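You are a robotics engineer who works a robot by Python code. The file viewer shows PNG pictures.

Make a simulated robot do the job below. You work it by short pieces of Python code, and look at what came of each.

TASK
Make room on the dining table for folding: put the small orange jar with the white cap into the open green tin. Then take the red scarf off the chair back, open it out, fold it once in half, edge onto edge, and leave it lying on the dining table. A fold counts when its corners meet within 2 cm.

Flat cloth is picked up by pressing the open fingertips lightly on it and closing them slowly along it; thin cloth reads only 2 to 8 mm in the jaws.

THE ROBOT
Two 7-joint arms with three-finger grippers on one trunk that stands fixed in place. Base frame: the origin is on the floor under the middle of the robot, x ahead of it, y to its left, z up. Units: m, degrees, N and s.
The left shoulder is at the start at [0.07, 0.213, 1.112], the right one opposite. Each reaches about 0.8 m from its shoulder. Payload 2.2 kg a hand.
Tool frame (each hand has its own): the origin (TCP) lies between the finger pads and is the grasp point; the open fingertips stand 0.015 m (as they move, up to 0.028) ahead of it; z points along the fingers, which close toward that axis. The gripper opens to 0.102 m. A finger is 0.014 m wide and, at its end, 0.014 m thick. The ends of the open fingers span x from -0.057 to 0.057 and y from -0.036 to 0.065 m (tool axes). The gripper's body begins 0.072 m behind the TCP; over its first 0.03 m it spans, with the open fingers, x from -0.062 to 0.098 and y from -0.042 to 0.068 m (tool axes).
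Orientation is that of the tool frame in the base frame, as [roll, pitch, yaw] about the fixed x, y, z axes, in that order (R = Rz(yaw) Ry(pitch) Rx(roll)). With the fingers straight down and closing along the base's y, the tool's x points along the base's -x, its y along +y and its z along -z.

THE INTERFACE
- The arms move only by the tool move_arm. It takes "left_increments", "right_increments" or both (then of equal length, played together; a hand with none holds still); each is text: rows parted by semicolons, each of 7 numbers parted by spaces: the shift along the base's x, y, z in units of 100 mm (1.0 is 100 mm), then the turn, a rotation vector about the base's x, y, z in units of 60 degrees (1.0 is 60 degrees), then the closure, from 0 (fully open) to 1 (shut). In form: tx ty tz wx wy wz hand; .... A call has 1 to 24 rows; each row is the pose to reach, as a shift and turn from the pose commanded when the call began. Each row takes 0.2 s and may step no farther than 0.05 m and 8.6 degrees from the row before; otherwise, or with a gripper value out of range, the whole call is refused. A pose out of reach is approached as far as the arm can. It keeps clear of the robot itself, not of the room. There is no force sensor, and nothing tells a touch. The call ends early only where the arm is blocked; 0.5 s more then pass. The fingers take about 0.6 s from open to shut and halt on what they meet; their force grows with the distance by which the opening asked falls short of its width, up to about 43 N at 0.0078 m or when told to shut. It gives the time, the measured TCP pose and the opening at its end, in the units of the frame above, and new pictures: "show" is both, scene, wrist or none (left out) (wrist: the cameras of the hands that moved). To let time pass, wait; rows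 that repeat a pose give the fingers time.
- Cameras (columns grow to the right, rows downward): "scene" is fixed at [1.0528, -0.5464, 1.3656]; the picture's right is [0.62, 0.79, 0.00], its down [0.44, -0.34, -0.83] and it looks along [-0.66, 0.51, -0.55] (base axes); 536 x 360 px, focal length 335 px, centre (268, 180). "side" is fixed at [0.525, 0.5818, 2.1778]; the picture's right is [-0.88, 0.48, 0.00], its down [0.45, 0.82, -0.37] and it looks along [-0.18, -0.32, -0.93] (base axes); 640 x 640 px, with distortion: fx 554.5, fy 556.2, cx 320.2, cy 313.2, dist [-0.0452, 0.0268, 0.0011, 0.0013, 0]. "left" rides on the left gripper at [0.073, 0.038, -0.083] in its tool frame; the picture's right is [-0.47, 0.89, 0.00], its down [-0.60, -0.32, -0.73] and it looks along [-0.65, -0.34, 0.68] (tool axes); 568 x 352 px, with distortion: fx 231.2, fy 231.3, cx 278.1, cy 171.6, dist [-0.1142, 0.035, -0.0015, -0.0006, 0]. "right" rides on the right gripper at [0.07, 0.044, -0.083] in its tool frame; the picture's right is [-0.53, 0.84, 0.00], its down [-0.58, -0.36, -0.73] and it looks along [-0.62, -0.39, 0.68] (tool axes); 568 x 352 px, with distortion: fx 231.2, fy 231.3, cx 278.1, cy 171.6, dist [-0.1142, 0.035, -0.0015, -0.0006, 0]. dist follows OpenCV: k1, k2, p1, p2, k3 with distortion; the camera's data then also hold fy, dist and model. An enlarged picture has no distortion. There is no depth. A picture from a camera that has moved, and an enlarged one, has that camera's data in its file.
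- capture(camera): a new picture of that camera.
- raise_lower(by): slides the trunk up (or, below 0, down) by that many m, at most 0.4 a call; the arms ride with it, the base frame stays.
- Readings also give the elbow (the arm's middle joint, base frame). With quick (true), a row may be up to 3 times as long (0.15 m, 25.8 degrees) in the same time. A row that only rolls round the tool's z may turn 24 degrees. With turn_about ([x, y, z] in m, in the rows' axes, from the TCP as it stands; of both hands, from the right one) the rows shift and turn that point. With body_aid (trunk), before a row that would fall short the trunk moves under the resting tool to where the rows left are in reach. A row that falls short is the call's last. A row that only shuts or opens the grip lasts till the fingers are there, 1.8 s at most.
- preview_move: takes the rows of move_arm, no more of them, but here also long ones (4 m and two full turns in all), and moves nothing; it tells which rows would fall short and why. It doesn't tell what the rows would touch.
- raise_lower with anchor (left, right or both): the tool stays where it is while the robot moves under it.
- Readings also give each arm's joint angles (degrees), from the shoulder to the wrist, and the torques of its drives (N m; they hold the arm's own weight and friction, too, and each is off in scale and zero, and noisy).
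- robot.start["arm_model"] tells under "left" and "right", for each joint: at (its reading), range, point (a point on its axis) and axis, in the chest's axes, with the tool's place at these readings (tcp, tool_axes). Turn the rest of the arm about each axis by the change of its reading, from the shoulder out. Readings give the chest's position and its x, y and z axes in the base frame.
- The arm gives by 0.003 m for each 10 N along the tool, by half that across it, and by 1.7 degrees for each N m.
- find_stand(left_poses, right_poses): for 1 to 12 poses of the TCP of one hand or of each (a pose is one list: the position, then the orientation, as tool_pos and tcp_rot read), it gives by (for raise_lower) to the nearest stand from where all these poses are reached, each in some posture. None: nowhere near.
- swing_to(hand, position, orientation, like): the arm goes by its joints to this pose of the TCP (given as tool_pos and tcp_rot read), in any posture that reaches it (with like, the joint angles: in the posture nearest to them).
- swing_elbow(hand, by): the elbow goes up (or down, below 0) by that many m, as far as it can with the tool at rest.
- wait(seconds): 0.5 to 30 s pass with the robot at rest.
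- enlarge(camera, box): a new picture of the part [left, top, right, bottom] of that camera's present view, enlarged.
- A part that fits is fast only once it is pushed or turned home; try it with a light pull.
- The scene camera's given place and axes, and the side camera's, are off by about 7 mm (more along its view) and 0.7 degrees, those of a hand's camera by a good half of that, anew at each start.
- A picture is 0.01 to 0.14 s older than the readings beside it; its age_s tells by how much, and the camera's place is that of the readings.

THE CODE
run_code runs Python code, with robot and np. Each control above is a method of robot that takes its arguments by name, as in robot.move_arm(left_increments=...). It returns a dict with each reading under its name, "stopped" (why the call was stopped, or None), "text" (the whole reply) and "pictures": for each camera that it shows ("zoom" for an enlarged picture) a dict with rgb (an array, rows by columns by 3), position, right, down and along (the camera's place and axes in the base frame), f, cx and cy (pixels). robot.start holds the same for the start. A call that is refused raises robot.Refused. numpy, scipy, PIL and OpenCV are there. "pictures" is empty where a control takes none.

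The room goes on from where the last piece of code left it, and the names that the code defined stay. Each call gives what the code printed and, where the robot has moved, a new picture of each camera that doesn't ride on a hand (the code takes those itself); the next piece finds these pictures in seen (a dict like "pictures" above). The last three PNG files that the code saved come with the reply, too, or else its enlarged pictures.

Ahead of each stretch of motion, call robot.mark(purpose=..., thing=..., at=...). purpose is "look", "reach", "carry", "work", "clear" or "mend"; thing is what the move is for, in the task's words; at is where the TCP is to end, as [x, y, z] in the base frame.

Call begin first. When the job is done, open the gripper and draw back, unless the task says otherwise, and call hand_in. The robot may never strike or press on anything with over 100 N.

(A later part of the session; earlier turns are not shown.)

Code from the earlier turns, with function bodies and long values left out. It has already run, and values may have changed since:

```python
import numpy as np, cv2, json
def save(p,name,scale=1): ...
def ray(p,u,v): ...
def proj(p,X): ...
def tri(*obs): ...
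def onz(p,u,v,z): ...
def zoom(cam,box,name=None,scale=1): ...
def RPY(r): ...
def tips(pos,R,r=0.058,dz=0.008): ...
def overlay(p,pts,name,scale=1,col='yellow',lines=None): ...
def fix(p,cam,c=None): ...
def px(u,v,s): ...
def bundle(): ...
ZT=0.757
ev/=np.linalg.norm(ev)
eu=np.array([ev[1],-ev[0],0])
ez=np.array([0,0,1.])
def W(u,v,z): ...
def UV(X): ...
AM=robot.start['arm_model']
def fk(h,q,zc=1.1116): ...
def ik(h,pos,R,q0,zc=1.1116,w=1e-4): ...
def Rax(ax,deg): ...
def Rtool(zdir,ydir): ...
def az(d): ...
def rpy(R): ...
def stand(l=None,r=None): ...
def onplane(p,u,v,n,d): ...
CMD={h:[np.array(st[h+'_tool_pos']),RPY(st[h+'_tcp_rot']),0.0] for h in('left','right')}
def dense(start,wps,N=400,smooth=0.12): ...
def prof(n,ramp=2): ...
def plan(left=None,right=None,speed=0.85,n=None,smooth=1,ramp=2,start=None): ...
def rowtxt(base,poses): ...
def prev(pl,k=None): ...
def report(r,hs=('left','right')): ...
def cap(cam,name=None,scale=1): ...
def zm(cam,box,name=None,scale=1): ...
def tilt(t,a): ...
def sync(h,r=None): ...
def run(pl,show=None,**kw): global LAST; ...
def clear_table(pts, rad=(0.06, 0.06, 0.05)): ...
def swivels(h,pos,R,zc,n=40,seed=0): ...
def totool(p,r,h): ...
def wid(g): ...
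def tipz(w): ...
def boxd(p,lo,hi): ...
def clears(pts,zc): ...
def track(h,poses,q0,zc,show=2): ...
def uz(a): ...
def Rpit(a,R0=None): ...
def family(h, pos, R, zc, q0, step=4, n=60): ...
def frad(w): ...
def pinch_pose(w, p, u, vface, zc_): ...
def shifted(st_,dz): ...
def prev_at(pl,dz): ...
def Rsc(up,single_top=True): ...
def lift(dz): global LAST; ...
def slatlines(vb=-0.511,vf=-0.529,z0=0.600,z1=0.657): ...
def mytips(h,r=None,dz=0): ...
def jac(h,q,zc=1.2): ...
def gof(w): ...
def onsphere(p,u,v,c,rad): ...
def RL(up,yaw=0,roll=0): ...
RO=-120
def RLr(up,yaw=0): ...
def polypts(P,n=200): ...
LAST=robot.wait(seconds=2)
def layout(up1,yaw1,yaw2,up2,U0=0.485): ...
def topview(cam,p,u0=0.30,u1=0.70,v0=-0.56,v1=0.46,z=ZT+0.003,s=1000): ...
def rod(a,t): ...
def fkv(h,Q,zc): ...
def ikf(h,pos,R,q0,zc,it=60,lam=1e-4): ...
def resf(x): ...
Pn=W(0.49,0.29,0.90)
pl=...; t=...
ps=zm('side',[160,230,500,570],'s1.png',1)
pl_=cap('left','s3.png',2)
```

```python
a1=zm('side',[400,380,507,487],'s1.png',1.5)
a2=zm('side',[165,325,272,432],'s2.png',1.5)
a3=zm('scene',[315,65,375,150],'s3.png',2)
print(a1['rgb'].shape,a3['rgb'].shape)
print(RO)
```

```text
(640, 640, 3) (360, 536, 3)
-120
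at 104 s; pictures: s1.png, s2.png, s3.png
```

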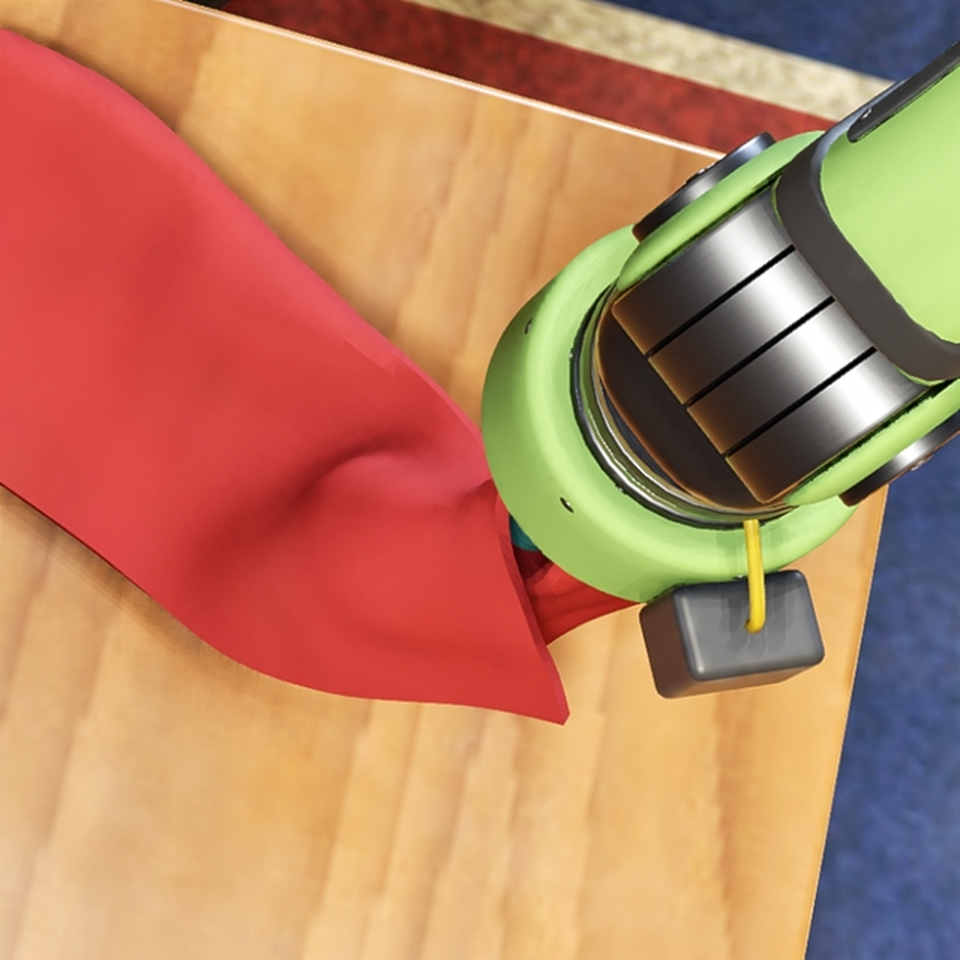

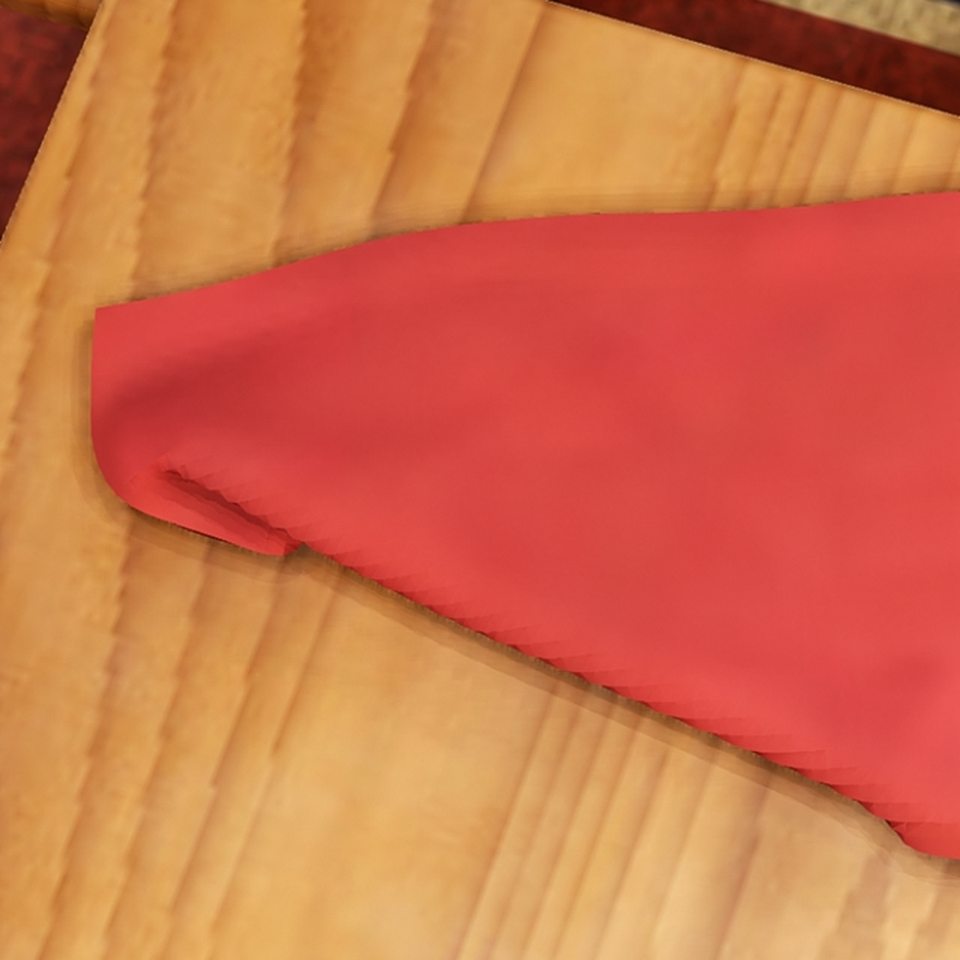

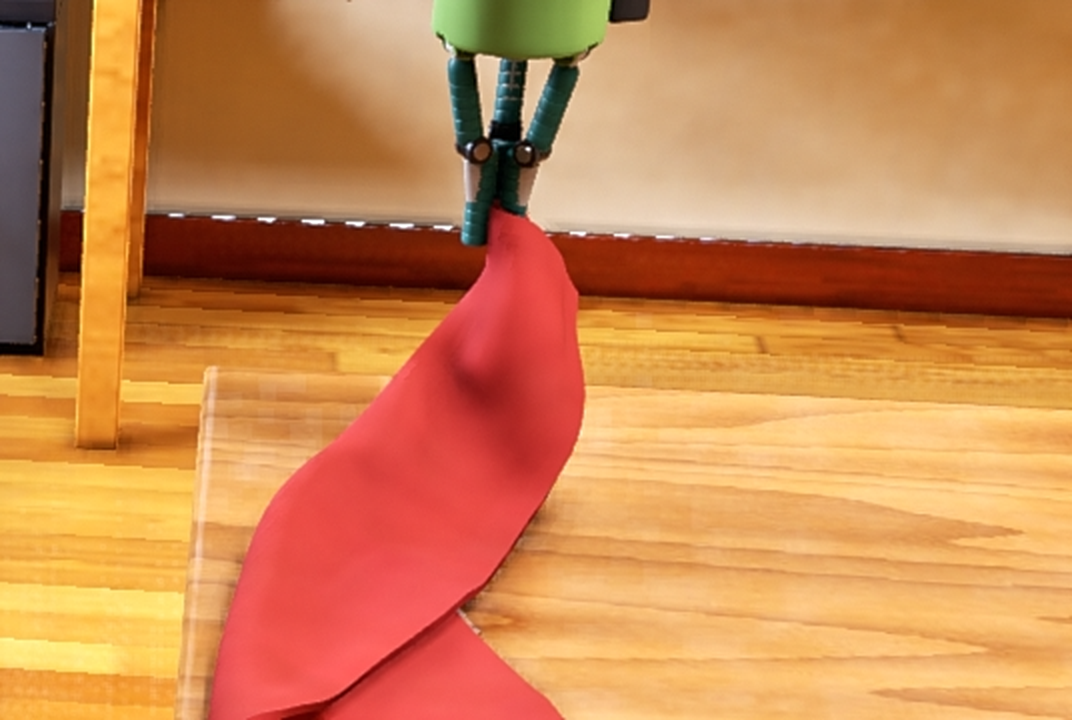

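```python
X,e=tri((a1,*px(566,719,1.5)),(a3,*px(578,292,2)),(pl_,*px(656,273,2))); print('near',UV(X),e)
X,e=tri((a1,*px(566,719,1.5)),(a3,*px(578,292,2))); print('near',UV(X),e)
X,e=tri((a1,*px(566,719,1.5)),(pl_,*px(646,130,2))); print('near?',UV(X),e)
for z in (0.78,0.80,0.82,0.84,0.86,0.88): print(z,UV(onz(pl_,*px(646,130,2),z)), proj(a1,onz(pl_,*px(646,130,2),z))*1.5, proj(a3,onz(pl_,*px(646,130,2),z))*2)
a4=zm('scene',[315,180,385,240],'s3.png',2)
print('E2 near',UV(onz(a2,*px(96,309,1.5),ZT+.004)))
tv=topview('side',ps); save(tv,'s1.png',1.3)
print(UV(mytips('left')[0]),UV(mytips('left')[1]),UV(mytips('left')[2]))
```

```text
near [0.5376 0.3092 0.8425] [0.0004, 0.0008, 0.0007]
near [0.5379 0.3094 0.8428] [0.0004, 0.0004]
near? [0.5212 0.3268 0.7547] [0.0004, 0.0004]
0.78 [0.5098 0.3276 0.78  ] [[596.70655028 666.99526168]] [[504.60006235 390.1497051 ]]
0.8 [0.501  0.3283 0.8   ] [[623.33721546 626.32357002]] [[492.22792792 353.16666674]]
0.82 [0.4921 0.3292 0.82  ] [[651.11187046 584.84953203]] [[479.68475467 315.61355529]]
0.84 [0.4833 0.33   0.84  ] [[679.02058018 542.23715895]] [[466.99380242 277.67712154]]
0.86 [0.4745 0.3309 0.86  ] [[708.13216162 498.7554992 ]] [[454.12749142 239.15694371]]
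0.88 [0.4655 0.3317 0.88  ] [[737.73190672 453.87494102]] [[440.96197639 200.17940431]]
E2 near [ 0.484  -0.4595  0.761 ]
[0.4911 0.2977 0.8768] [0.4971 0.2849 0.8768] [0.483  0.2861 0.8768]
at 104 s; pictures: s3.png, s1.png
```

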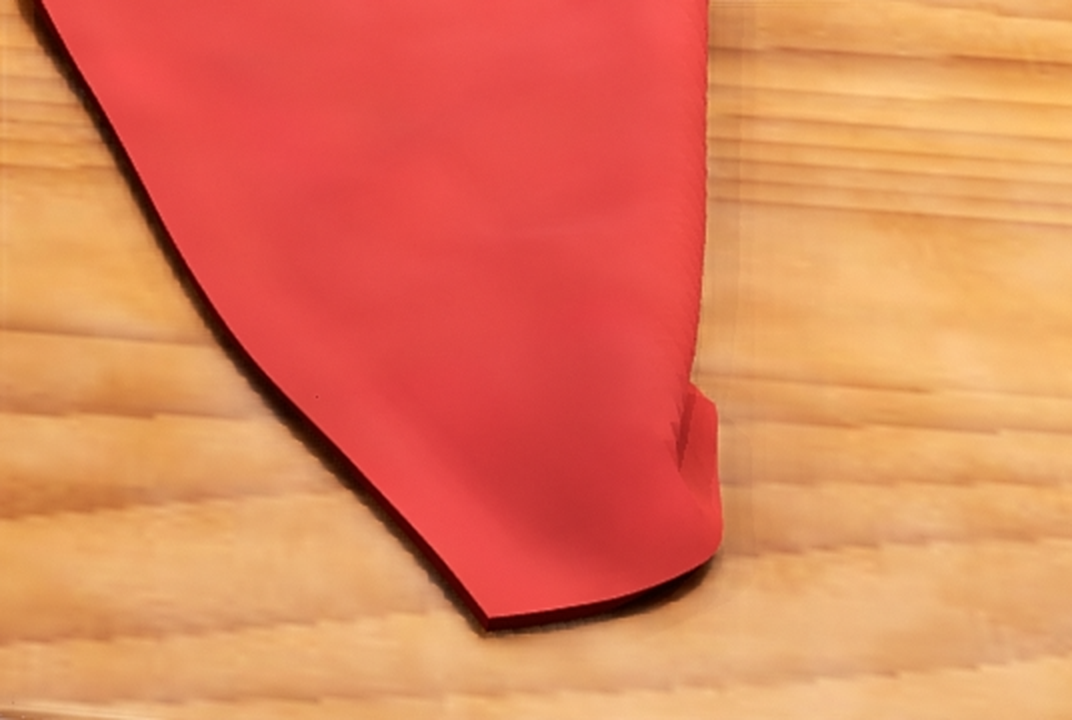

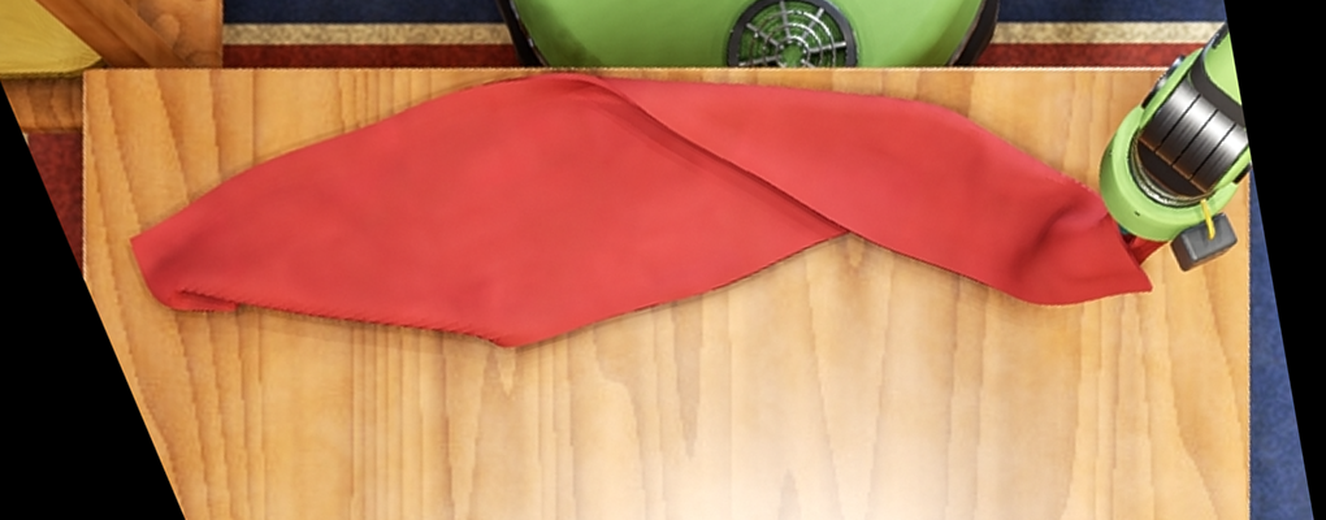

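```python
print(AM['left']['range']); print(AM['right']['range'])
q0=LAST['left_joint angles']; zc=LAST['chest position'][2]
for dy in (-30,-60,-90,-120,-145,30):
    pl=plan(left=[(W(0.49,0.29,0.92),RLr(-90,-125+dy),1.0)])
    print(dy,len(pl['left']),prev(pl)[:400])
    q=track('left',pl['left'],q0,zc,show=100)
```

```text
[[-66.0, 170.0], [-23.0, 147.0], [-147.0, 147.0], [2.0, 144.0], [-164.0, 164.0], [-115.0, 115.0], [-172.0, 172.0]]
[[-66.0, 170.0], [-23.0, 147.0], [-147.0, 147.0], [2.0, 144.0], [-164.0, 164.0], [-115.0, 115.0], [-172.0, 172.0]]
-30 7 left hand would fall short: row 6, 7 (row 6: joint 7 at its end (1 is at the shoulder); short by 0.002 m and 3.0 degrees; another posture of the arm reaches the last pose; with body_aid the robot looks for a place from which the rows are in reach)
1 [0.49  0.29  0.901] [  22.  106.  -92.  104.  -84.   20. -149.] e 0.0 elb [0.394 0.329 1.375] {'chair': 0.685, 'table': 0.308, 'chest': 0.195}
7 [0.49 0.29 0.92] [  28.  110.  -94.  108.  -90.   24. -172.] e 0.0046 elb [0.381 0.336 1.388] {'chair': 0.685, 'table': 0.326, 'chest': 0.193}
-60 11 left hand would fall short: row 6, 7, 8, 9, 10, 11 (row 6: joint 7 at its end (1 is at the shoulder); short by 0.002 m and 6.0 degrees; another posture of the arm reaches the last pose; with body_aid the robot looks for a place from which the rows are in reach)
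1 [0.49  0.29  0.901] [  22.  106.  -92.  104.  -84.   20. -149.] e 0.0 elb [0.394 0.329 1.374] {'chair': 0.685, 'table': 0.307, 'chest': 0.195}
11 [0.49 0.29 0.92] [ -45.  120.  -53.  106. -114.  -12. -157.] e 0.0 elb [0.467 0.221 1.404] {'chair': 0.685, 'table': 0.326, 'chest': 0.181}
-90 15 left hand would fall short: row 6, 7, 8, 9, 10, 11, 12 (row 6: joint 7 at its end (1 is at the shoulder); short by 0.002 m and 7.0 degrees; another posture of the arm reaches the last pose; with body_aid the robot looks for a place from which the rows are in reach)
1 [0.49 0.29 0.9 ] [  22.  106.  -92.  104.  -84.   20. -149.] e 0.0 elb [0.394 0.329 1.374] {'chair': 0.685, 'table': 0.307, 'chest': 0.195}
15 [0.49 0.29 0.92] [ -37.  118.  -55.  106. -133.   -8. -172.] e 0.0 elb [0.457 0.239 1.407] {'chair': 0.685, 'table': 0.326, 'chest': 0.185}
-120 19 left hand would fall short: row 6, 7, 8, 9, 10, 11 (row 6: joint 7 at its end (1 is at the shoulder); short by 0.002 m and 7.0 degrees; another posture of the arm reaches the last pose; with body_aid the robot looks for a place from which the rows are in reach)
1 [0.49 0.29 0.9 ] [  22.  106.  -92.  104.  -84.   20. -149.] e 0.0 elb [0.394 0.329 1.374] {'chair': 0.685, 'table': 0.307, 'chest': 0.195}
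19 [0.49 0.29 0.92] [ -32.  116.  -57.  106. -164.   -6. -172.] e 0.0022 elb [0.45  0.251 1.408] {'chair': 0.685, 'table': 0.326, 'chest': 0.187}
-145 22 left hand would fall short: row 6, 7, 8, 9, 10, 11, 18, 19, 20, 21, 22 (row 6: joint 7 at its end (1 is at the shoulder); short by 0.002 m and 8.0 degrees; another posture of the arm reaches the last pose; with body_aid the robot looks for a place from which the rows are in reach)
1 [0.49 0.29 0.9 ] [  22.  106.  -92.  104.  -84.   20. -149.] e 0.0 elb [0.394 0.329 1.374] {'chair': 0.685, 'table': 0.307, 'chest': 0.195}
22 [0.49 0.29 0.92] [ -58.  129.  -39.  106. -164.   -6. -172.] e 0.0551 elb [0.488 0.164 1.395] {'chair': 0.685, 'table': 0.319, 'chest': 0.168}
30 7 every row is in reach
1 [0.49  0.29  0.901] [  22.  106.  -92.  104.  -84.   20. -145.] e 0.0 elb [0.394 0.329 1.375] {'chair': 0.685, 'table': 0.308, 'chest': 0.195}
7 [0.49 0.29 0.92] [  22.  110.  -91.  106.  -82.   22. -119.] e 0.0 elb [0.387 0.33  1.391] {'chair': 0.685, 'table': 0.326, 'chest': 0.193}
at 104 s; pictures: scene, side
```

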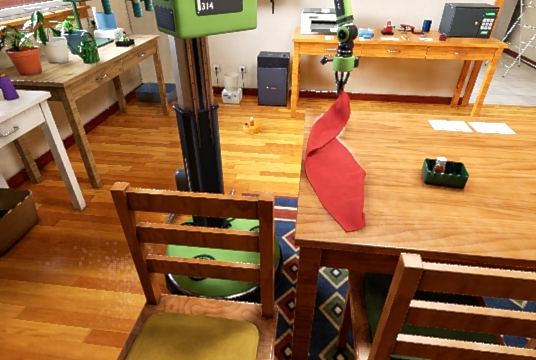

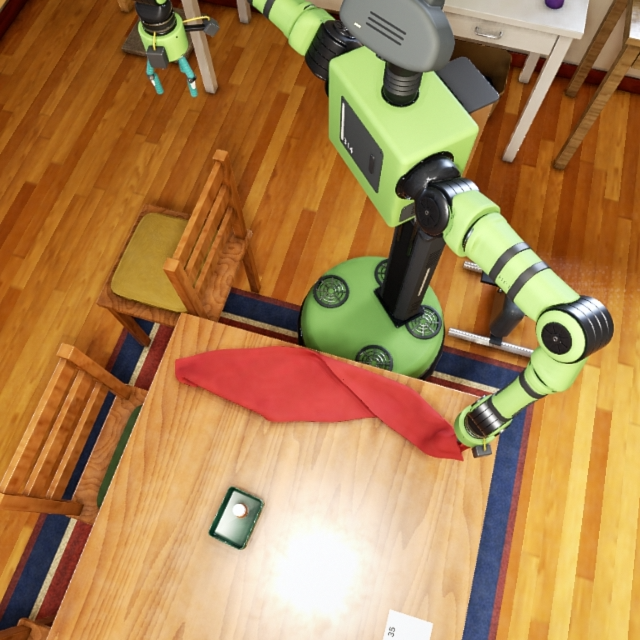

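```python
def auv(a): return eu*np.cos(np.radians(a))+ev*np.sin(np.radians(a))
def Rpair(t,a,low):
    # tool tilted t deg toward uv-azimuth a; tool angle 'low' lies on the low (rear) side
    z=auv(a)*np.sin(np.radians(t))-ez*np.cos(np.radians(t)); d=-auv(a)*np.cos(np.radians(t))-ez*np.sin(np.radians(t))
    return Rtool(z,d)@Rax(ez,90-low)
def pairpos(u,v,zs,R,w,low):
    d=np.array([np.cos(np.radians(low)),np.sin(np.radians(low)),0])
    return W(u,v,zs+0.007)-R@(d*frad(w)/2+np.array([0,0,tipz(w)-0.007]))
for low in (150,270):
    R=Rpair(30,23,low); p=pairpos(0.478,-0.423,ZT,R,0.05,low)
    print(low,[UV(x).round(3) for x in tips(p,R,frad(.05),tipz(.05))],'cam',UV(p+R@np.array([.07,.044,-.083])))
print(LAST['right_joint angles'],UV(LAST['right_elbow']))
```

```text
150 [array([ 0.492, -0.447,  0.758]), array([ 0.47 , -0.396,  0.758]), array([ 0.519, -0.406,  0.782])] cam [ 0.5025 -0.492   0.8806]
270 [array([ 0.519, -0.406,  0.782]), array([ 0.492, -0.447,  0.758]), array([ 0.47 , -0.396,  0.758])] cam [ 0.4509 -0.3585  0.8833]
[121.8, 70.6, -89.7, 110.5, -68.0, 113.9, -159.9] [-0.2208 -0.4738  1.3894]
at 104 s; pictures: none, as the robot has not moved
```

```python
LOW=150
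qR=LAST['right_joint angles']; qL=LAST['left_joint angles']; z0=LAST['chest position'][2]
for zc in (1.12,1.16):
    dz=zc-z0
    Rp1=Rpair(32,20,LOW); pp=pairpos(0.478,-0.423,ZT,Rp1,0.05,LOW)
    st={'right':[CMD['right'][0]+ez*dz,CMD['right'][1],0.3]}
    wp=[(W(0.22,-0.44,1.10),Rpair(10,20,LOW)@Rax(ez,100),0.4),(W(0.44,-0.43,0.92),Rpair(30,20,LOW)@Rax(ez,15),0.47),(pp+ez*0.03,Rp1,0.47)]
    pl=plan(right=wp,start=st); print(zc,len(pl['right']))
    q=ik('right',*st['right'][:2],qR,zc)[0]
    q=track('right',pl['right'],q,zc,show=4)
    print(prev_at(pl,dz)[:600])
    st2={'right':list(pl['right'][-1])}
    pl2=plan(right=[(pp,Rp1,0.5),(W(0.55,-0.45,1.02),Rpair(52,-15,LOW),1),(W(0.54,-0.45,0.93),Rpair(50,-15,LOW),1),(W(0.385,-0.45,0.79),Rpair(15,-15,LOW),1)],start=st2)
    q=track('right',pl2['right'],q,zc,show=3)
    pl3=plan(left=[(CMD['left'][0]-ez*dz,CMD['left'][1],1)]); print(prev(pl3)[:300]); track('left',pl3['left'],qL,z0,show=100)
```

```text
1.12 29
1 [ 0.035 -0.498  1.098] [ 122.   70.  -90.  110.  -68.  114. -162.] e 0.0 elb [-0.216 -0.472  1.188] {'chair': 0.244, 'table': 0.531, 'chest': 0.182}
5 [ 0.087 -0.476  1.099] [ 103.   61.  -67.  114.  -71.  115. -172.] e 0.0174 elb [-0.164 -0.493  1.169] {'chair': 0.215, 'table': 0.531, 'chest': 0.171}
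9 [ 0.148 -0.456  1.1  ] [  96.   48.  -57.  119.  -76.  115. -172.] e 0.0759 elb [-0.094 -0.501  1.158] {'chair': 0.197, 'table': 0.529, 'chest': 0.152}
13 [ 0.213 -0.442  1.1  ] [  95.   36.  -56.  124.  -82.  115. -172.] e 0.1461 elb [-0.029 -0.492  1.157] {'chair': 0.197, 'table': 0.493, 'chest': 0.132}
17 [ 0.283 -0.434  1.08 ] [ 155.   19. -147.  132. -128.   24. -172.] e 0.1396 elb [-0.055 -0.362  1.372] {'chair': 0.283, 'table': 0.423, 'chest': 0.083}
21 [ 0.36  -0.434  1.018] [ 133.   19. -147.   98. -164.  -18. -172.] e 0.1045 elb [ 0.003 -0.422  1.299] {'chair': 0.209, 'table': 0.363, 'chest': 0.089}
25 [ 0.433 -0.431  0.93 ] [ 122.    4. -147.   82. -164.  -19. -172.] e 0.1331 elb [ 0.086 -0.394  1.259] {'chair': 0.171, 'table': 0.301, 'chest': 0.064}
29 [ 0.481 -0.422  0.82 ] [ 110.   -5. -147.   76. -164.   -5. -172.] e 0.1948 elb [ 0.134 -0.376  1.198] {'chair': 0.127, 'table': 0.211, 'chest': 0.055}
right hand would fall short: row 4, 5, 6, 7, 8, 9, 10, 11, 12, 13, 14, 15, 16, 17, 18, 19, 20, 21, 22 (row 4: joint 6, 7 at its end (1 is at the shoulder); short by 0.014 m and 8.0 degrees; another posture of the arm reaches the last pose; with body_aid the robot looks for a place from which the rows are in reach)
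1 [ 0.481 -0.422  0.806] [ 108.   -5. -147.   75. -164.   -4. -172.] e 0.198 elb [ 0.136 -0.378  1.187] {'chair': 0.118, 'table': 0.199, 'chest': 0.056}
4 [ 0.502 -0.431  0.86 ] [ 112.   -5. -147.   78. -164.    5. -172.] e 0.1527 elb [ 0.131 -0.373  1.211] {'chair': 0.139, 'table': 0.226, 'chest': 0.053}
7 [ 0.538 -0.445  0.98 ] [ 121.   -4. -147.   74. -164.    1. -172.] e 0.1034 elb [ 0.118 -0.363  1.252] {'chair': 0.195, 'table': 0.306, 'chest': 0.047}
10 [ 0.544 -0.45   0.958] [ 117.   -5. -147.   74. -164.   11. -172.] e 0.0863 elb [ 0.126 -0.367  1.232] {'chair': 0.168, 'table': 0.27, 'chest': 0.049}
13 [ 0.493 -0.45   0.854] [ 108.   -1. -147.   77. -164.    8. -172.] e 0.1169 elb [ 0.121 -0.395  1.19 ] {'chair': 0.099, 'table': 0.2, 'chest': 0.064}
16 [ 0.398 -0.45   0.795] [ 105.    8. -147.   89. -164.   10. -172.] e 0.1509 elb [ 0.092 -0.427  1.175] {'chair': 0.066, 'table': 0.172, 'chest': 0.082}
17 [ 0.385 -0.45   0.79 ] [ 105.    9. -147.   91. -164.   10. -172.] e 0.1556 elb [ 0.088 -0.431  1.174] {'chair': 0.064, 'table': 0.171, 'chest': 0.084}
every row is in reach
1 [0.49  0.29  0.914] [  23.  108.  -92.  106.  -83.   21. -148.] e 0.0 elb [0.389 0.33  1.385] {'chair': 0.685, 'table': 0.32, 'chest': 0.194}
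7 [0.49  0.29  1.103] [  33.  138.  -78.  119.  -63.   47. -166.] e 0.0 elb [0.282 0.335 1.498] {'chair': 0.685, 'table': 0.509, 'chest': 0.154}
1.16 29
1 [ 0.035 -0.498  1.137] [ 122.   70.  -90.  110.  -68.  114. -162.] e 0.0 elb [-0.216 -0.472  1.228] {'chair': 0.28, 'table': 0.557, 'chest': 0.182}
5 [ 0.087 -0.476  1.133] [ 101.   61.  -65.  114.  -72.  115. -172.] e 0.0168 elb [-0.164 -0.494  1.204] {'chair': 0.249, 'table': 0.557, 'chest': 0.171}
9 [ 0.148 -0.456  1.12 ] [  92.   48.  -57.  121.  -78.  115. -172.] e 0.0746 elb [-0.094 -0.502  1.185] {'chair': 0.225, 'table': 0.549, 'chest': 0.153}
13 [ 0.213 -0.442  1.102] [  91.   35.  -59.  128.  -87.  115. -172.] e 0.1439 elb [-0.026 -0.494  1.18 ] {'chair': 0.22, 'table': 0.506, 'chest': 0.132}
17 [ 0.283 -0.434  1.071] [ 148.   18. -147.  132. -130.   27. -172.] e 0.1256 elb [-0.034 -0.381  1.394] {'chair': 0.289, 'table': 0.429, 'chest': 0.082}
21 [ 0.36  -0.434  1.012] [ 128.   18. -147.  101. -164.   -9. -172.] e 0.102 elb [ 0.016 -0.428  1.322] {'chair': 0.212, 'table': 0.363, 'chest': 0.09}
25 [ 0.433 -0.431  0.93 ] [ 118.    3. -147.   83. -164.  -13. -172.] e 0.1397 elb [ 0.096 -0.398  1.278] {'chair': 0.177, 'table': 0.304, 'chest': 0.066}
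29 [ 0.481 -0.422  0.82 ] [ 103.   -5. -147.   71. -164.   -4. -172.] e 0.2039 elb [ 0.138 -0.38   1.206] {'chair': 0.128, 'table': 0.215, 'chest': 0.057}
right hand would fall short: row 4, 5, 6, 7, 8, 9, 10, 11, 12, 13, 14, 15, 16, 17, 18, 19, 20, 21, 22, 23, 24 (row 4: joint 6, 7 at its end (1 is at the shoulder); short by 0.015 m and 8.0 degrees; another posture of the arm reaches the last pose; with body_aid the robot looks for a place from which the rows are in reach)
1 [ 0.481 -0.422  0.806] [ 101.   -5. -147.   70. -164.   -4. -172.] e 0.2071 elb [ 0.14  -0.381  1.194] {'chair': 0.118, 'table': 0.203, 'chest': 0.058}
4 [ 0.502 -0.431  0.86 ] [ 107.   -5. -147.   75. -164.    6. -172.] e 0.1609 elb [ 0.138 -0.376  1.223] {'chair': 0.144, 'table': 0.231, 'chest': 0.055}
7 [ 0.538 -0.445  0.98 ] [ 116.   -5. -147.   73. -164.    5. -172.] e 0.1089 elb [ 0.127 -0.367  1.27 ] {'chair': 0.202, 'table': 0.31, 'chest': 0.049}
10 [ 0.544 -0.45   0.958] [ 112.   -6. -147.   73. -164.   14. -172.] e 0.0912 elb [ 0.134 -0.37   1.248] {'chair': 0.175, 'table': 0.276, 'chest': 0.052}
13 [ 0.493 -0.45   0.854] [ 102.   -1. -147.   73. -164.    9. -172.] e 0.1214 elb [ 0.127 -0.396  1.201] {'chair': 0.104, 'table': 0.205, 'chest': 0.065}
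16 [ 0.398 -0.45   0.795] [  99.    7. -147.   84. -164.   10. -172.] e 0.1532 elb [ 0.099 -0.427  1.184] {'chair': 0.068, 'table': 0.176, 'chest': 0.081}
17 [ 0.385 -0.45   0.79 ] [  99.    8. -147.   86. -164.   11. -172.] e 0.1576 elb [ 0.094 -0.431  1.183] {'chair': 0.066, 'table': 0.175, 'chest': 0.084}
every row is in reach
1 [0.49  0.29  0.914] [  23.  108.  -92.  106.  -83.   21. -148.] e 0.0 elb [0.389 0.33  1.385] {'chair': 0.685, 'table': 0.32, 'chest': 0.194}
6 [0.49  0.29  1.063] [  31.  133.  -82.  118.  -67.   40. -163.] e 0.0 elb [0.306 0.337 1.482] {'chair': 0.685, 'table': 0.469, 'chest': 0.164}
at 104 s; pictures: scene, side
```

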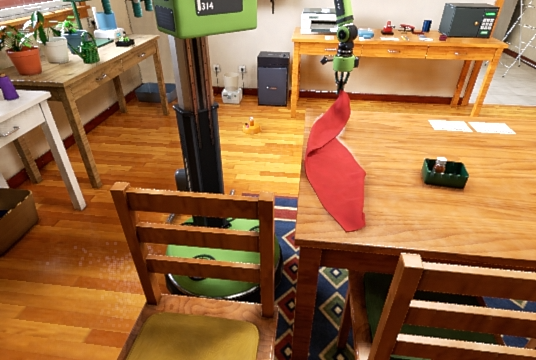

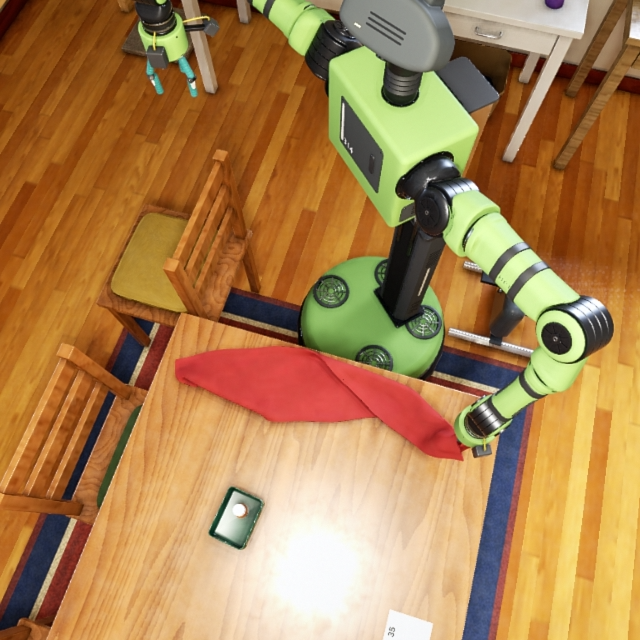

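```python
for zc in (1.12,1.16):
    dz=zc-z0
    st={'right':[CMD['right'][0]+ez*dz,CMD['right'][1],0.3]}
    wp=[(W(0.24,-0.45,1.07),Rpair(15,0,LOW)@Rax(ez,-95),0.4),(W(0.43,-0.43,0.93),Rpair(30,20,LOW)@Rax(ez,-20),0.47),(pp+ez*0.03,Rp1,0.47)]
    pl=plan(right=wp,start=st); print(zc,len(pl['right']))
    q=ik('right',*st['right'][:2],qR,zc)[0]
    q=track('right',pl['right'],q,zc,show=4)
    print(prev_at(pl,dz)[:600])
    st2={'right':list(pl['right'][-1])}
    pl2=plan(right=[(pp,Rp1,0.5),(W(0.55,-0.45,1.02),Rpair(52,-15,LOW),1),(W(0.54,-0.45,0.93),Rpair(50,-15,LOW),1),(W(0.385,-0.45,0.79),Rpair(15,-15,LOW),1)],start=st2)
    q=track('right',pl2['right'],q,zc,show=3)
    print(prev_at({'right':pl['right']+pl2['right']},dz)[:600])
```

```text
1.12 27
1 [ 0.034 -0.498  1.097] [ 123.   70.  -91.  110.  -68.  114. -158.] e 0.0 elb [-0.218 -0.472  1.189] {'chair': 0.245, 'table': 0.531, 'chest': 0.182}
5 [ 0.08  -0.484  1.095] [ 122.   65.  -93.  109.  -65.  106. -129.] e 0.0 elb [-0.193 -0.478  1.2  ] {'chair': 0.246, 'table': 0.531, 'chest': 0.176}
9 [ 0.141 -0.469  1.088] [121.  58. -95. 107. -65.  96. -98.] e 0.0 elb [-0.159 -0.483  1.213] {'chair': 0.249, 'table': 0.531, 'chest': 0.165}
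13 [ 0.21  -0.455  1.076] [120.  49. -98. 104. -69.  86. -66.] e 0.0 elb [-0.113 -0.484  1.226] {'chair': 0.254, 'table': 0.511, 'chest': 0.15}
17 [ 0.291 -0.443  1.049] [ 115.   38. -100.   94.  -69.   76.  -39.] e 0.0 elb [-0.051 -0.481  1.224] {'chair': 0.253, 'table': 0.461, 'chest': 0.131}
21 [ 0.389 -0.435  0.976] [ 104.   26. -103.   79.  -69.   61.  -19.] e 0.0 elb [ 0.022 -0.471  1.181] {'chair': 0.22, 'table': 0.364, 'chest': 0.111}
25 [ 0.466 -0.424  0.858] [  88.   11. -105.   57.  -69.   47.   -3.] e 0.0 elb [ 0.091 -0.435  1.103] {'chair': 0.105, 'table': 0.233, 'chest': 0.086}
27 [ 0.481 -0.422  0.82 ] [  83.    6. -105.   47.  -67.   45.   -3.] e 0.0 elb [ 0.108 -0.415  1.075] {'chair': 0.074, 'table': 0.194, 'chest': 0.075}
every row is in reach
1 [ 0.481 -0.422  0.806] [  81.    5. -105.   45.  -67.   45.   -4.] e 0.0 elb [ 0.111 -0.411  1.066] {'chair': 0.063, 'table': 0.18, 'chest': 0.072}
4 [ 0.502 -0.431  0.86 ] [  90.    9. -111.   58.  -75.   32.   23.] e 0.0 elb [ 0.1   -0.427  1.107] {'chair': 0.1, 'table': 0.218, 'chest': 0.081}
7 [ 0.538 -0.445  0.98 ] [ 103.    6. -114.   58.  -80.   32.   46.] e 0.0 elb [ 0.108 -0.413  1.174] {'chair': 0.197, 'table': 0.319, 'chest': 0.074}
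10 [ 0.544 -0.45   0.958] [ 104.    2. -124.   61.  -96.   25.   77.] e 0.0 elb [ 0.118 -0.401  1.179] {'chair': 0.179, 'table': 0.287, 'chest': 0.068}
13 [ 0.493 -0.45   0.854] [  95.    3. -122.   58.  -85.   36.   60.] e 0.0 elb [ 0.118 -0.409  1.133] {'chair': 0.121, 'table': 0.225, 'chest': 0.072}
16 [ 0.398 -0.45   0.795] [  94.   11. -125.   69.  -81.   45.   57.] e 0.0 elb [ 0.089 -0.436  1.127] {'chair': 0.075, 'table': 0.193, 'chest': 0.087}
17 [ 0.385 -0.45   0.79 ] [  95.   12. -125.   70.  -80.   46.   57.] e 0.0 elb [ 0.085 -0.44   1.128] {'chair': 0.07, 'table': 0.19, 'chest': 0.089}
right hand would fall short: row 17 (row 17: the arm is stretched; short by 0.067 m and 322.0 degrees; another posture of the arm reaches the last pose; with body_aid the robot looks for a place from which the rows are in reach)
1.16 27
1 [ 0.034 -0.498  1.137] [ 122.   70.  -90.  110.  -68.  114. -158.] e 0.0 elb [-0.217 -0.472  1.228] {'chair': 0.28, 'table': 0.557, 'chest': 0.182}
5 [ 0.08  -0.484  1.13 ] [ 121.   66.  -92.  109.  -66.  106. -129.] e 0.0 elb [-0.194 -0.478  1.237] {'chair': 0.281, 'table': 0.557, 'chest': 0.176}
9 [ 0.141 -0.469  1.11 ] [119.  59. -95. 109. -67.  95. -97.] e 0.0 elb [-0.161 -0.485  1.243] {'chair': 0.28, 'table': 0.557, 'chest': 0.167}
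13 [ 0.21  -0.455  1.083] [115.  51. -98. 107. -73.  83. -65.] e 0.0 elb [-0.115 -0.49   1.248] {'chair': 0.279, 'table': 0.517, 'chest': 0.153}
17 [ 0.291 -0.443  1.044] [ 109.   39. -100.   98.  -75.   72.  -38.] e 0.0 elb [-0.052 -0.489  1.238] {'chair': 0.271, 'table': 0.456, 'chest': 0.135}
21 [ 0.389 -0.435  0.974] [  98.   26. -101.   80.  -75.   58.  -18.] e 0.0 elb [ 0.023 -0.475  1.193] {'chair': 0.218, 'table': 0.362, 'chest': 0.114}
25 [ 0.466 -0.424  0.858] [  82.   10. -102.   53.  -73.   46.   -5.] e 0.0 elb [ 0.094 -0.428  1.112] {'chair': 0.106, 'table': 0.233, 'chest': 0.082}
27 [ 0.481 -0.422  0.82 ] [  76.    3. -100.   40.  -71.   45.   -8.] e 0.0 elb [ 0.114 -0.4    1.084] {'chair': 0.077, 'table': 0.194, 'chest': 0.067}
every row is in reach
1 [ 0.481 -0.422  0.806] [  75.    2. -100.   37.  -70.   45.  -10.] e 0.0 elb [ 0.118 -0.392  1.075] {'chair': 0.066, 'table': 0.18, 'chest': 0.063}
4 [ 0.502 -0.431  0.86 ] [  83.    8. -107.   53.  -80.   32.   20.] e 0.0 elb [ 0.102 -0.42   1.113] {'chair': 0.101, 'table': 0.218, 'chest': 0.078}
7 [ 0.538 -0.445  0.98 ] [  96.    6. -111.   58.  -89.   31.   49.] e 0.0 elb [ 0.11  -0.417  1.183] {'chair': 0.199, 'table': 0.319, 'chest': 0.076}
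10 [ 0.544 -0.45   0.958] [  96.    4. -117.   60. -109.   27.   79.] e 0.0 elb [ 0.118 -0.41   1.177] {'chair': 0.179, 'table': 0.287, 'chest': 0.072}
13 [ 0.493 -0.45   0.854] [  87.    4. -116.   54.  -94.   37.   59.] e 0.0 elb [ 0.118 -0.408  1.132] {'chair': 0.121, 'table': 0.225, 'chest': 0.071}
16 [ 0.398 -0.45   0.795] [  86.   11. -118.   64.  -89.   47.   57.] e 0.0 elb [ 0.088 -0.435  1.124] {'chair': 0.075, 'table': 0.193, 'chest': 0.086}
17 [ 0.385 -0.45   0.79 ] [  86.   12. -119.   66.  -89.   48.   57.] e 0.0 elb [ 0.083 -0.439  1.125] {'chair': 0.07, 'table': 0.19, 'chest': 0.088}
right hand would fall short: row 17 (row 17: the arm is stretched; short by 0.068 m and 332.0 degrees; another posture of the arm reaches the last pose; with body_aid the robot looks for a place from which the rows are in reach)
at 104 s; pictures: scene, side
```

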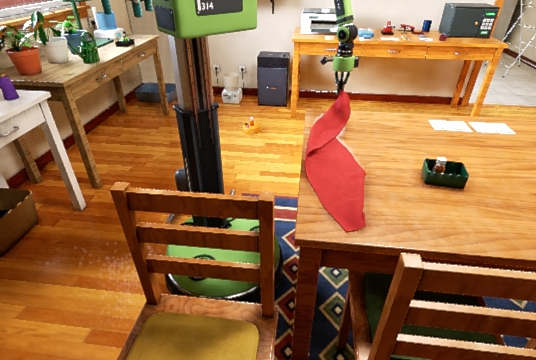

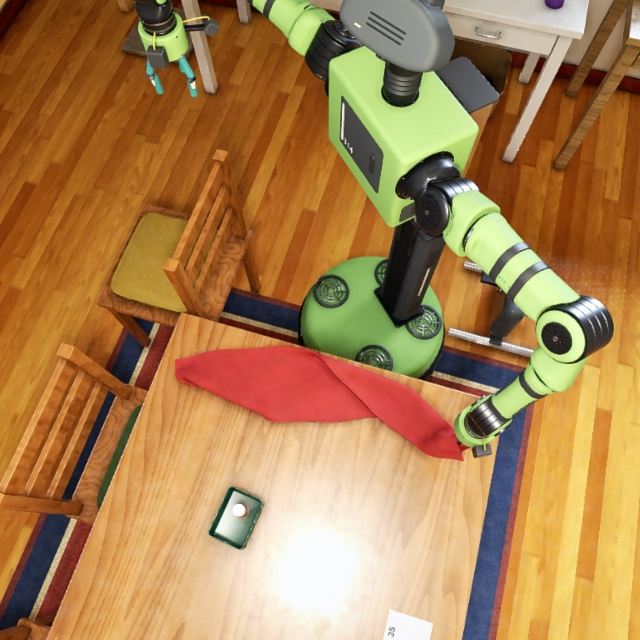

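```python
robot.mark(purpose='reach',thing='red scarf (tail corner)',at=list(map(float,pp+ez*0.03)))
r=robot.raise_lower(by=-0.185,anchor='left'); LAST=r
dzz=r['chest position'][2]-z0
CMD['right'][0]=CMD['right'][0]+ez*dzz
report(r); print(r['text'][:300])
zc=r['chest position'][2]
wpR=[(W(0.24,-0.45,1.07),Rpair(15,0,LOW)@Rax(ez,-95),0.4),(W(0.43,-0.43,0.94),Rpair(30,20,LOW)@Rax(ez,-20),0.47),(pp+ez*0.04,Rp1,0.47)]
wpL=[(W(0.495,0.305,0.875),RLr(-90,-55),1.0),(W(0.50,0.335,0.797),RLr(-90,-20),1.0)]
pl=plan(left=wpL,right=wpR,speed=0.95); print(len(pl['left'])); print(prev(pl))
track('left',pl['left'],LAST['left_joint angles'],zc,show=6)
```

```text
left uvz [0.4886 0.289  0.902 ] err mm [-0.2 -1.7  2. ] deg 0.3 w 0.0023 q [32.1, 135.7, -80.1, 118.9, -65.1, 43.6, -164.0] elbow [0.2919 0.3381 1.3091] tq [-0.6, 10.19, 3.91, -3.39, -0.12, 0.09, 0.19]
right uvz [ 0.0322 -0.4982  1.1139] err mm [ 0.2  2.8 -3.7] deg 0.4 w 0.069 q [123.3, 70.7, -91.8, 110.8, -67.9, 113.1, -160.1] elbow [-0.2214 -0.4684  1.2068] tq [6.77, -5.5, 5.4, -1.77, -0.46, -0.49, -0.31]
t 107.7 chest [0.0006, -0.0008, 1.1402] stopped None
time: 107.7
left_tool_pos: [0.1425, 0.5495, 0.902]
left_tcp_rot: [179.9, 0.2, -140.3]
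left_gripper_width: 0.0023
left_joint angles: [32.1, 135.7, -80.1, 118.9, -65.1, 43.6, -164.0]
left_joint torques: [-0.6, 10.19, 3.91, -3.39, -0.12, 0.09, 0.19]
left_elbow: [-0.0316, 0.4456, 1.3091]
right_tool_pos:
24
every row is in reach
1 [0.49 0.29 0.9 ] [  32.  135.  -80.  118.  -65.   43. -163.] e 0.0 elb [0.294 0.336 1.308] {'chair': 0.598, 'table': 0.306, 'chest': 0.16}
7 [0.491 0.293 0.896] [  26.  135.  -80.  118.  -60.   39. -139.] e 0.0 elb [0.307 0.323 1.317] {'chair': 0.598, 'table': 0.302, 'chest': 0.159}
13 [0.494 0.301 0.883] [  19.  134.  -80.  116.  -54.   33. -117.] e 0.0 elb [0.326 0.31  1.32 ] {'chair': 0.598, 'table': 0.289, 'chest': 0.162}
19 [0.497 0.316 0.849] [ 12. 129. -82. 112. -46.  26. -96.] e 0.0 elb [0.356 0.302 1.305] {'chair': 0.598, 'table': 0.256, 'chest': 0.171}
24 [0.5   0.335 0.797] [  8. 120. -84. 104. -40.  20. -84.] e 0.0 elb [0.384 0.308 1.264] {'chair': 0.598, 'table': 0.203, 'chest': 0.183}
at 108 s; pictures: scene, side
```

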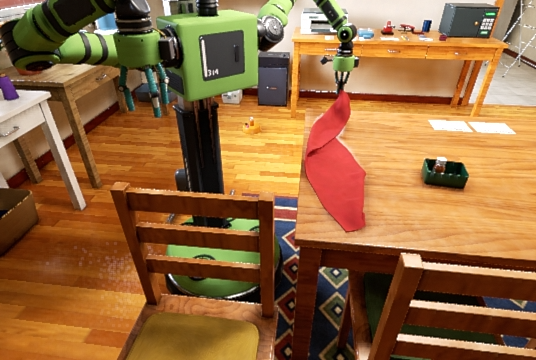

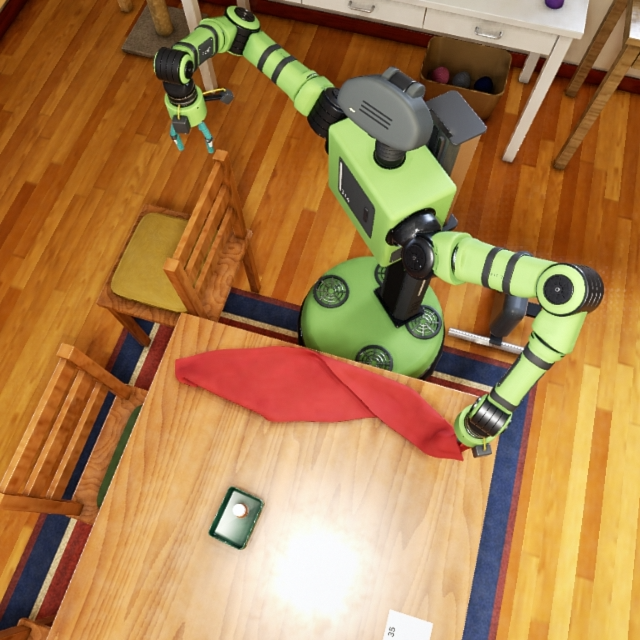

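```python
robot.mark(purpose='carry',thing='red scarf',at=list(map(float,wpL[-1][0])))
r=run(pl)
ps=zm('side',[160,230,540,610],'s1.png',1.3)
pl_=cap('left','s2.png',2); pr_=cap('right','s3.png',2)
```

```text
left uvz [0.4988 0.3344 0.799 ] err mm [-0.4 -1.3  2. ] deg 0.3 w 0.0023 q [9.2, 120.3, -85.0, 104.6, -40.2, 21.0, -84.1] elbow [0.3816 0.309  1.2637] tq [1.23, 13.88, 1.23, -3.42, 0.0, 0.15, 0.13]
right uvz [ 0.4828 -0.4195  0.8247] err mm [-0.3  3.3 -4.8] deg 0.3 w 0.0522 q [80.7, 4.5, -103.4, 44.0, -68.0, 45.9, -4.4] elbow [ 0.115  -0.4078  1.0828] tq [17.04, -1.89, 4.48, -0.61, -0.22, -1.11, -0.27]
t 113.1 chest [-0.0004, 0.0008, 1.1389] stopped None
at 113 s; pictures: scene, side, s1.png, s2.png, s3.png
```

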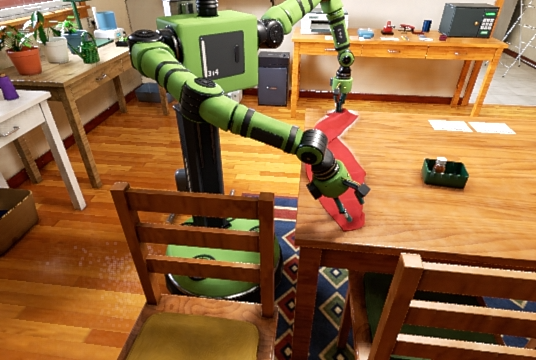

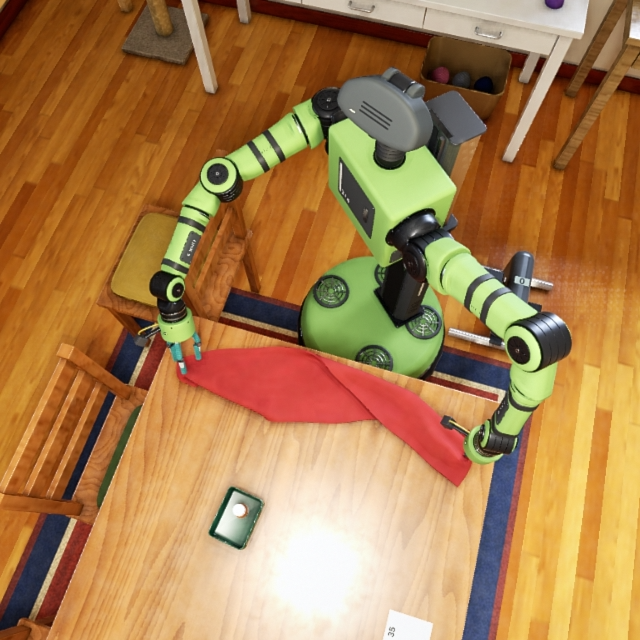

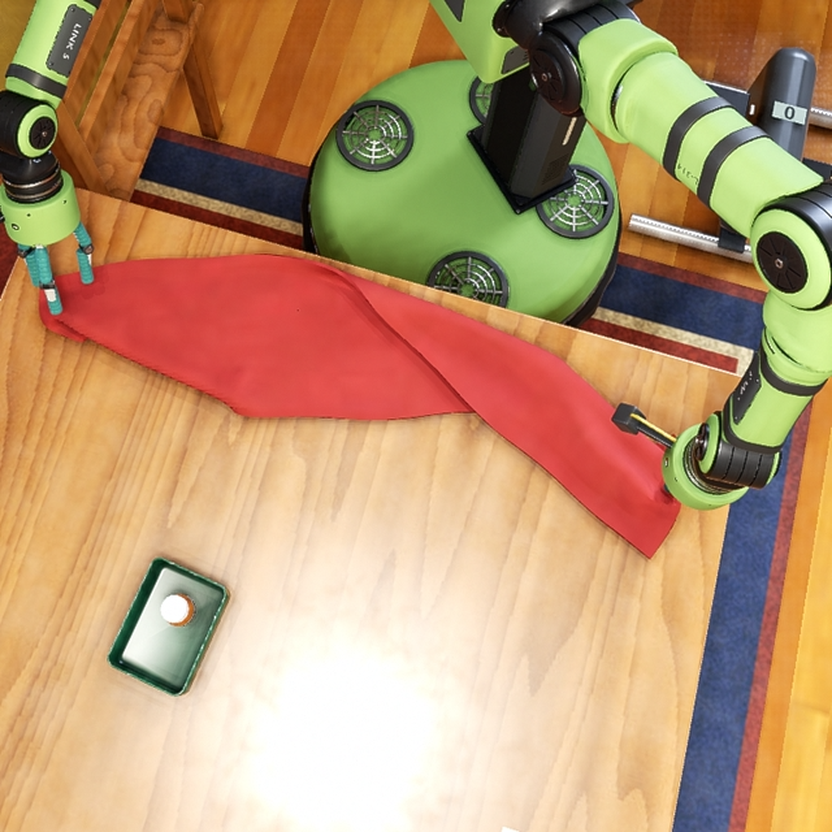

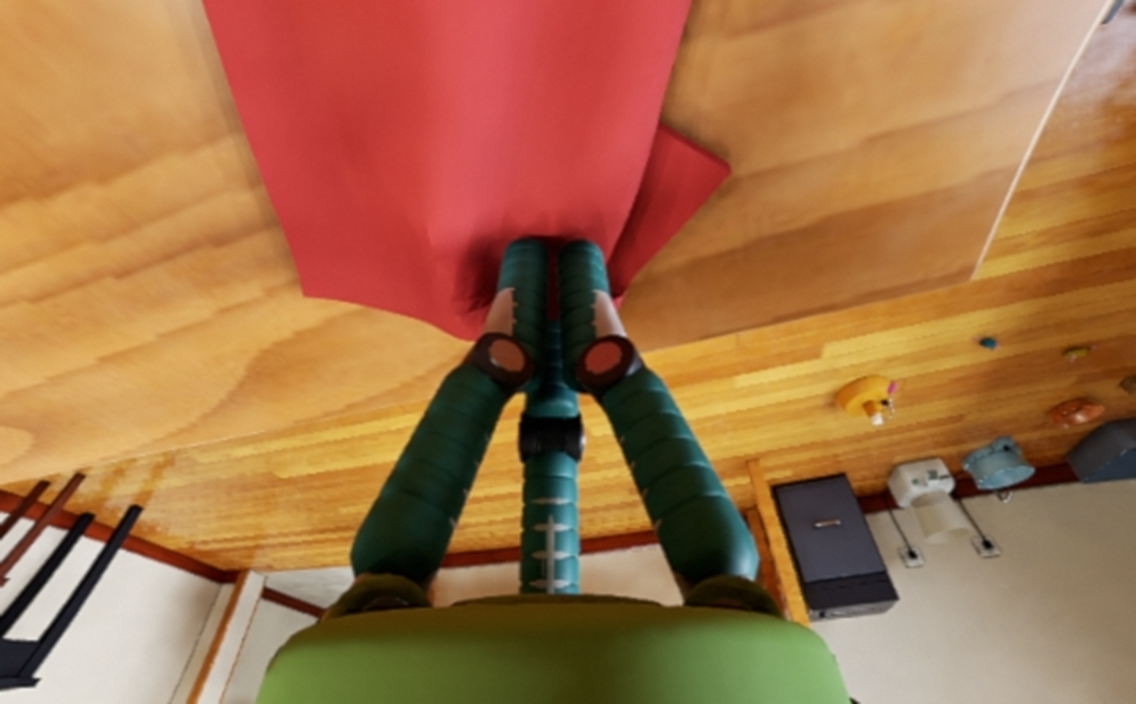

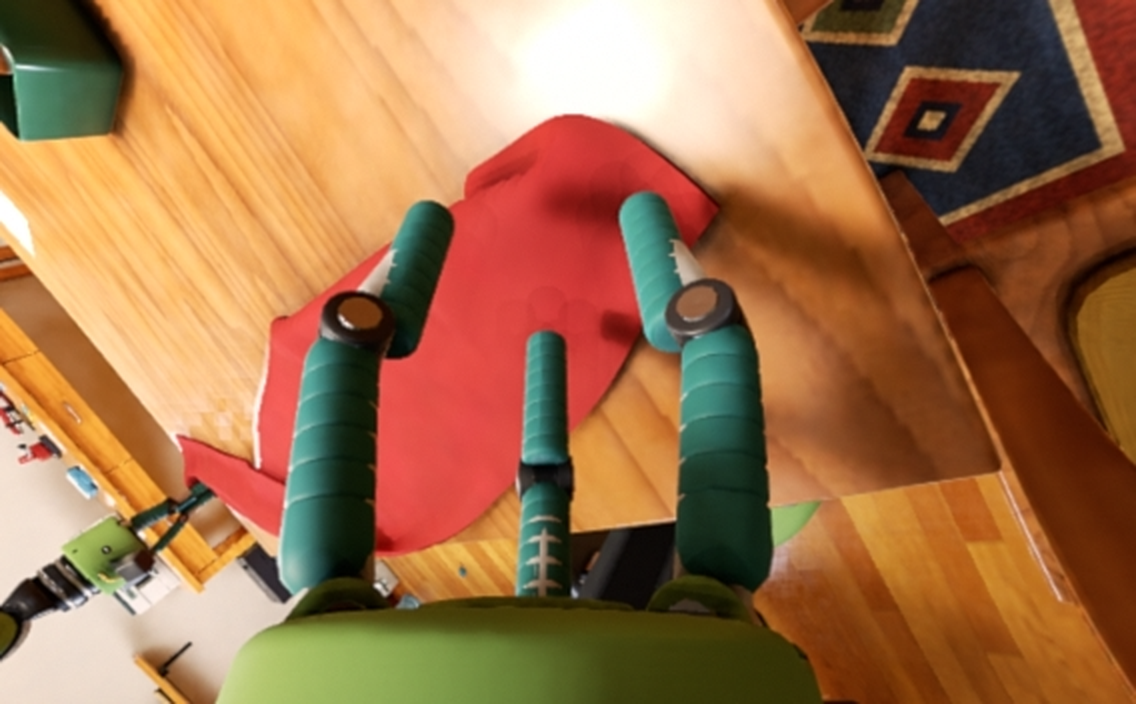

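```python
X,e=tri((ps,*px(650,559,1.3)),(pl_,*px(303,295,2))); print('N',UV(X),e)
for nm,pt in (('N',(303,295)),('long',(250,150)),('long',(205,10)),('short',(400,315)),('F',(731,166))): print(nm,UV(onz(pl_,*px(*pt,2),ZT+.004)))
for nm,pt in (('E2n',(720,208)),('long',(690,255)),('long',(620,365)),('long',(580,420)),('short',(670,160)),('bend',(575,115))): print(nm,UV(onz(pr_,*px(*pt,2),ZT+.004)))
a4=zm('scene',[315,180,385,240],'s1.png',2)
a5=zm('scene',[310,85,375,140],'s2.png',2)
overlay(pr_,[W(.492,-.447,ZT+.004),W(.47,-.396,ZT+.004),W(.484,-.4595,ZT+.004)]+list(mytips('right')),'s3.png',2)
```

```text
N [0.5892 0.3245 0.7638] [0.0005, 0.0005]
N [0.5918 0.3256 0.761 ]
long [0.5708 0.2759 0.761 ]
long [0.5563 0.2455 0.761 ]
short [0.5628 0.3455 0.761 ]
F [0.4427 0.3228 0.761 ]
E2n [ 0.4791 -0.4576  0.761 ]
long [ 0.4702 -0.441   0.761 ]
long [ 0.4429 -0.3912  0.761 ]
long [ 0.4248 -0.3547  0.761 ]
short [ 0.5007 -0.4516  0.761 ]
bend [ 0.5314 -0.4321  0.761 ]
at 113 s; pictures: s1.png, s2.png, s3.png
```

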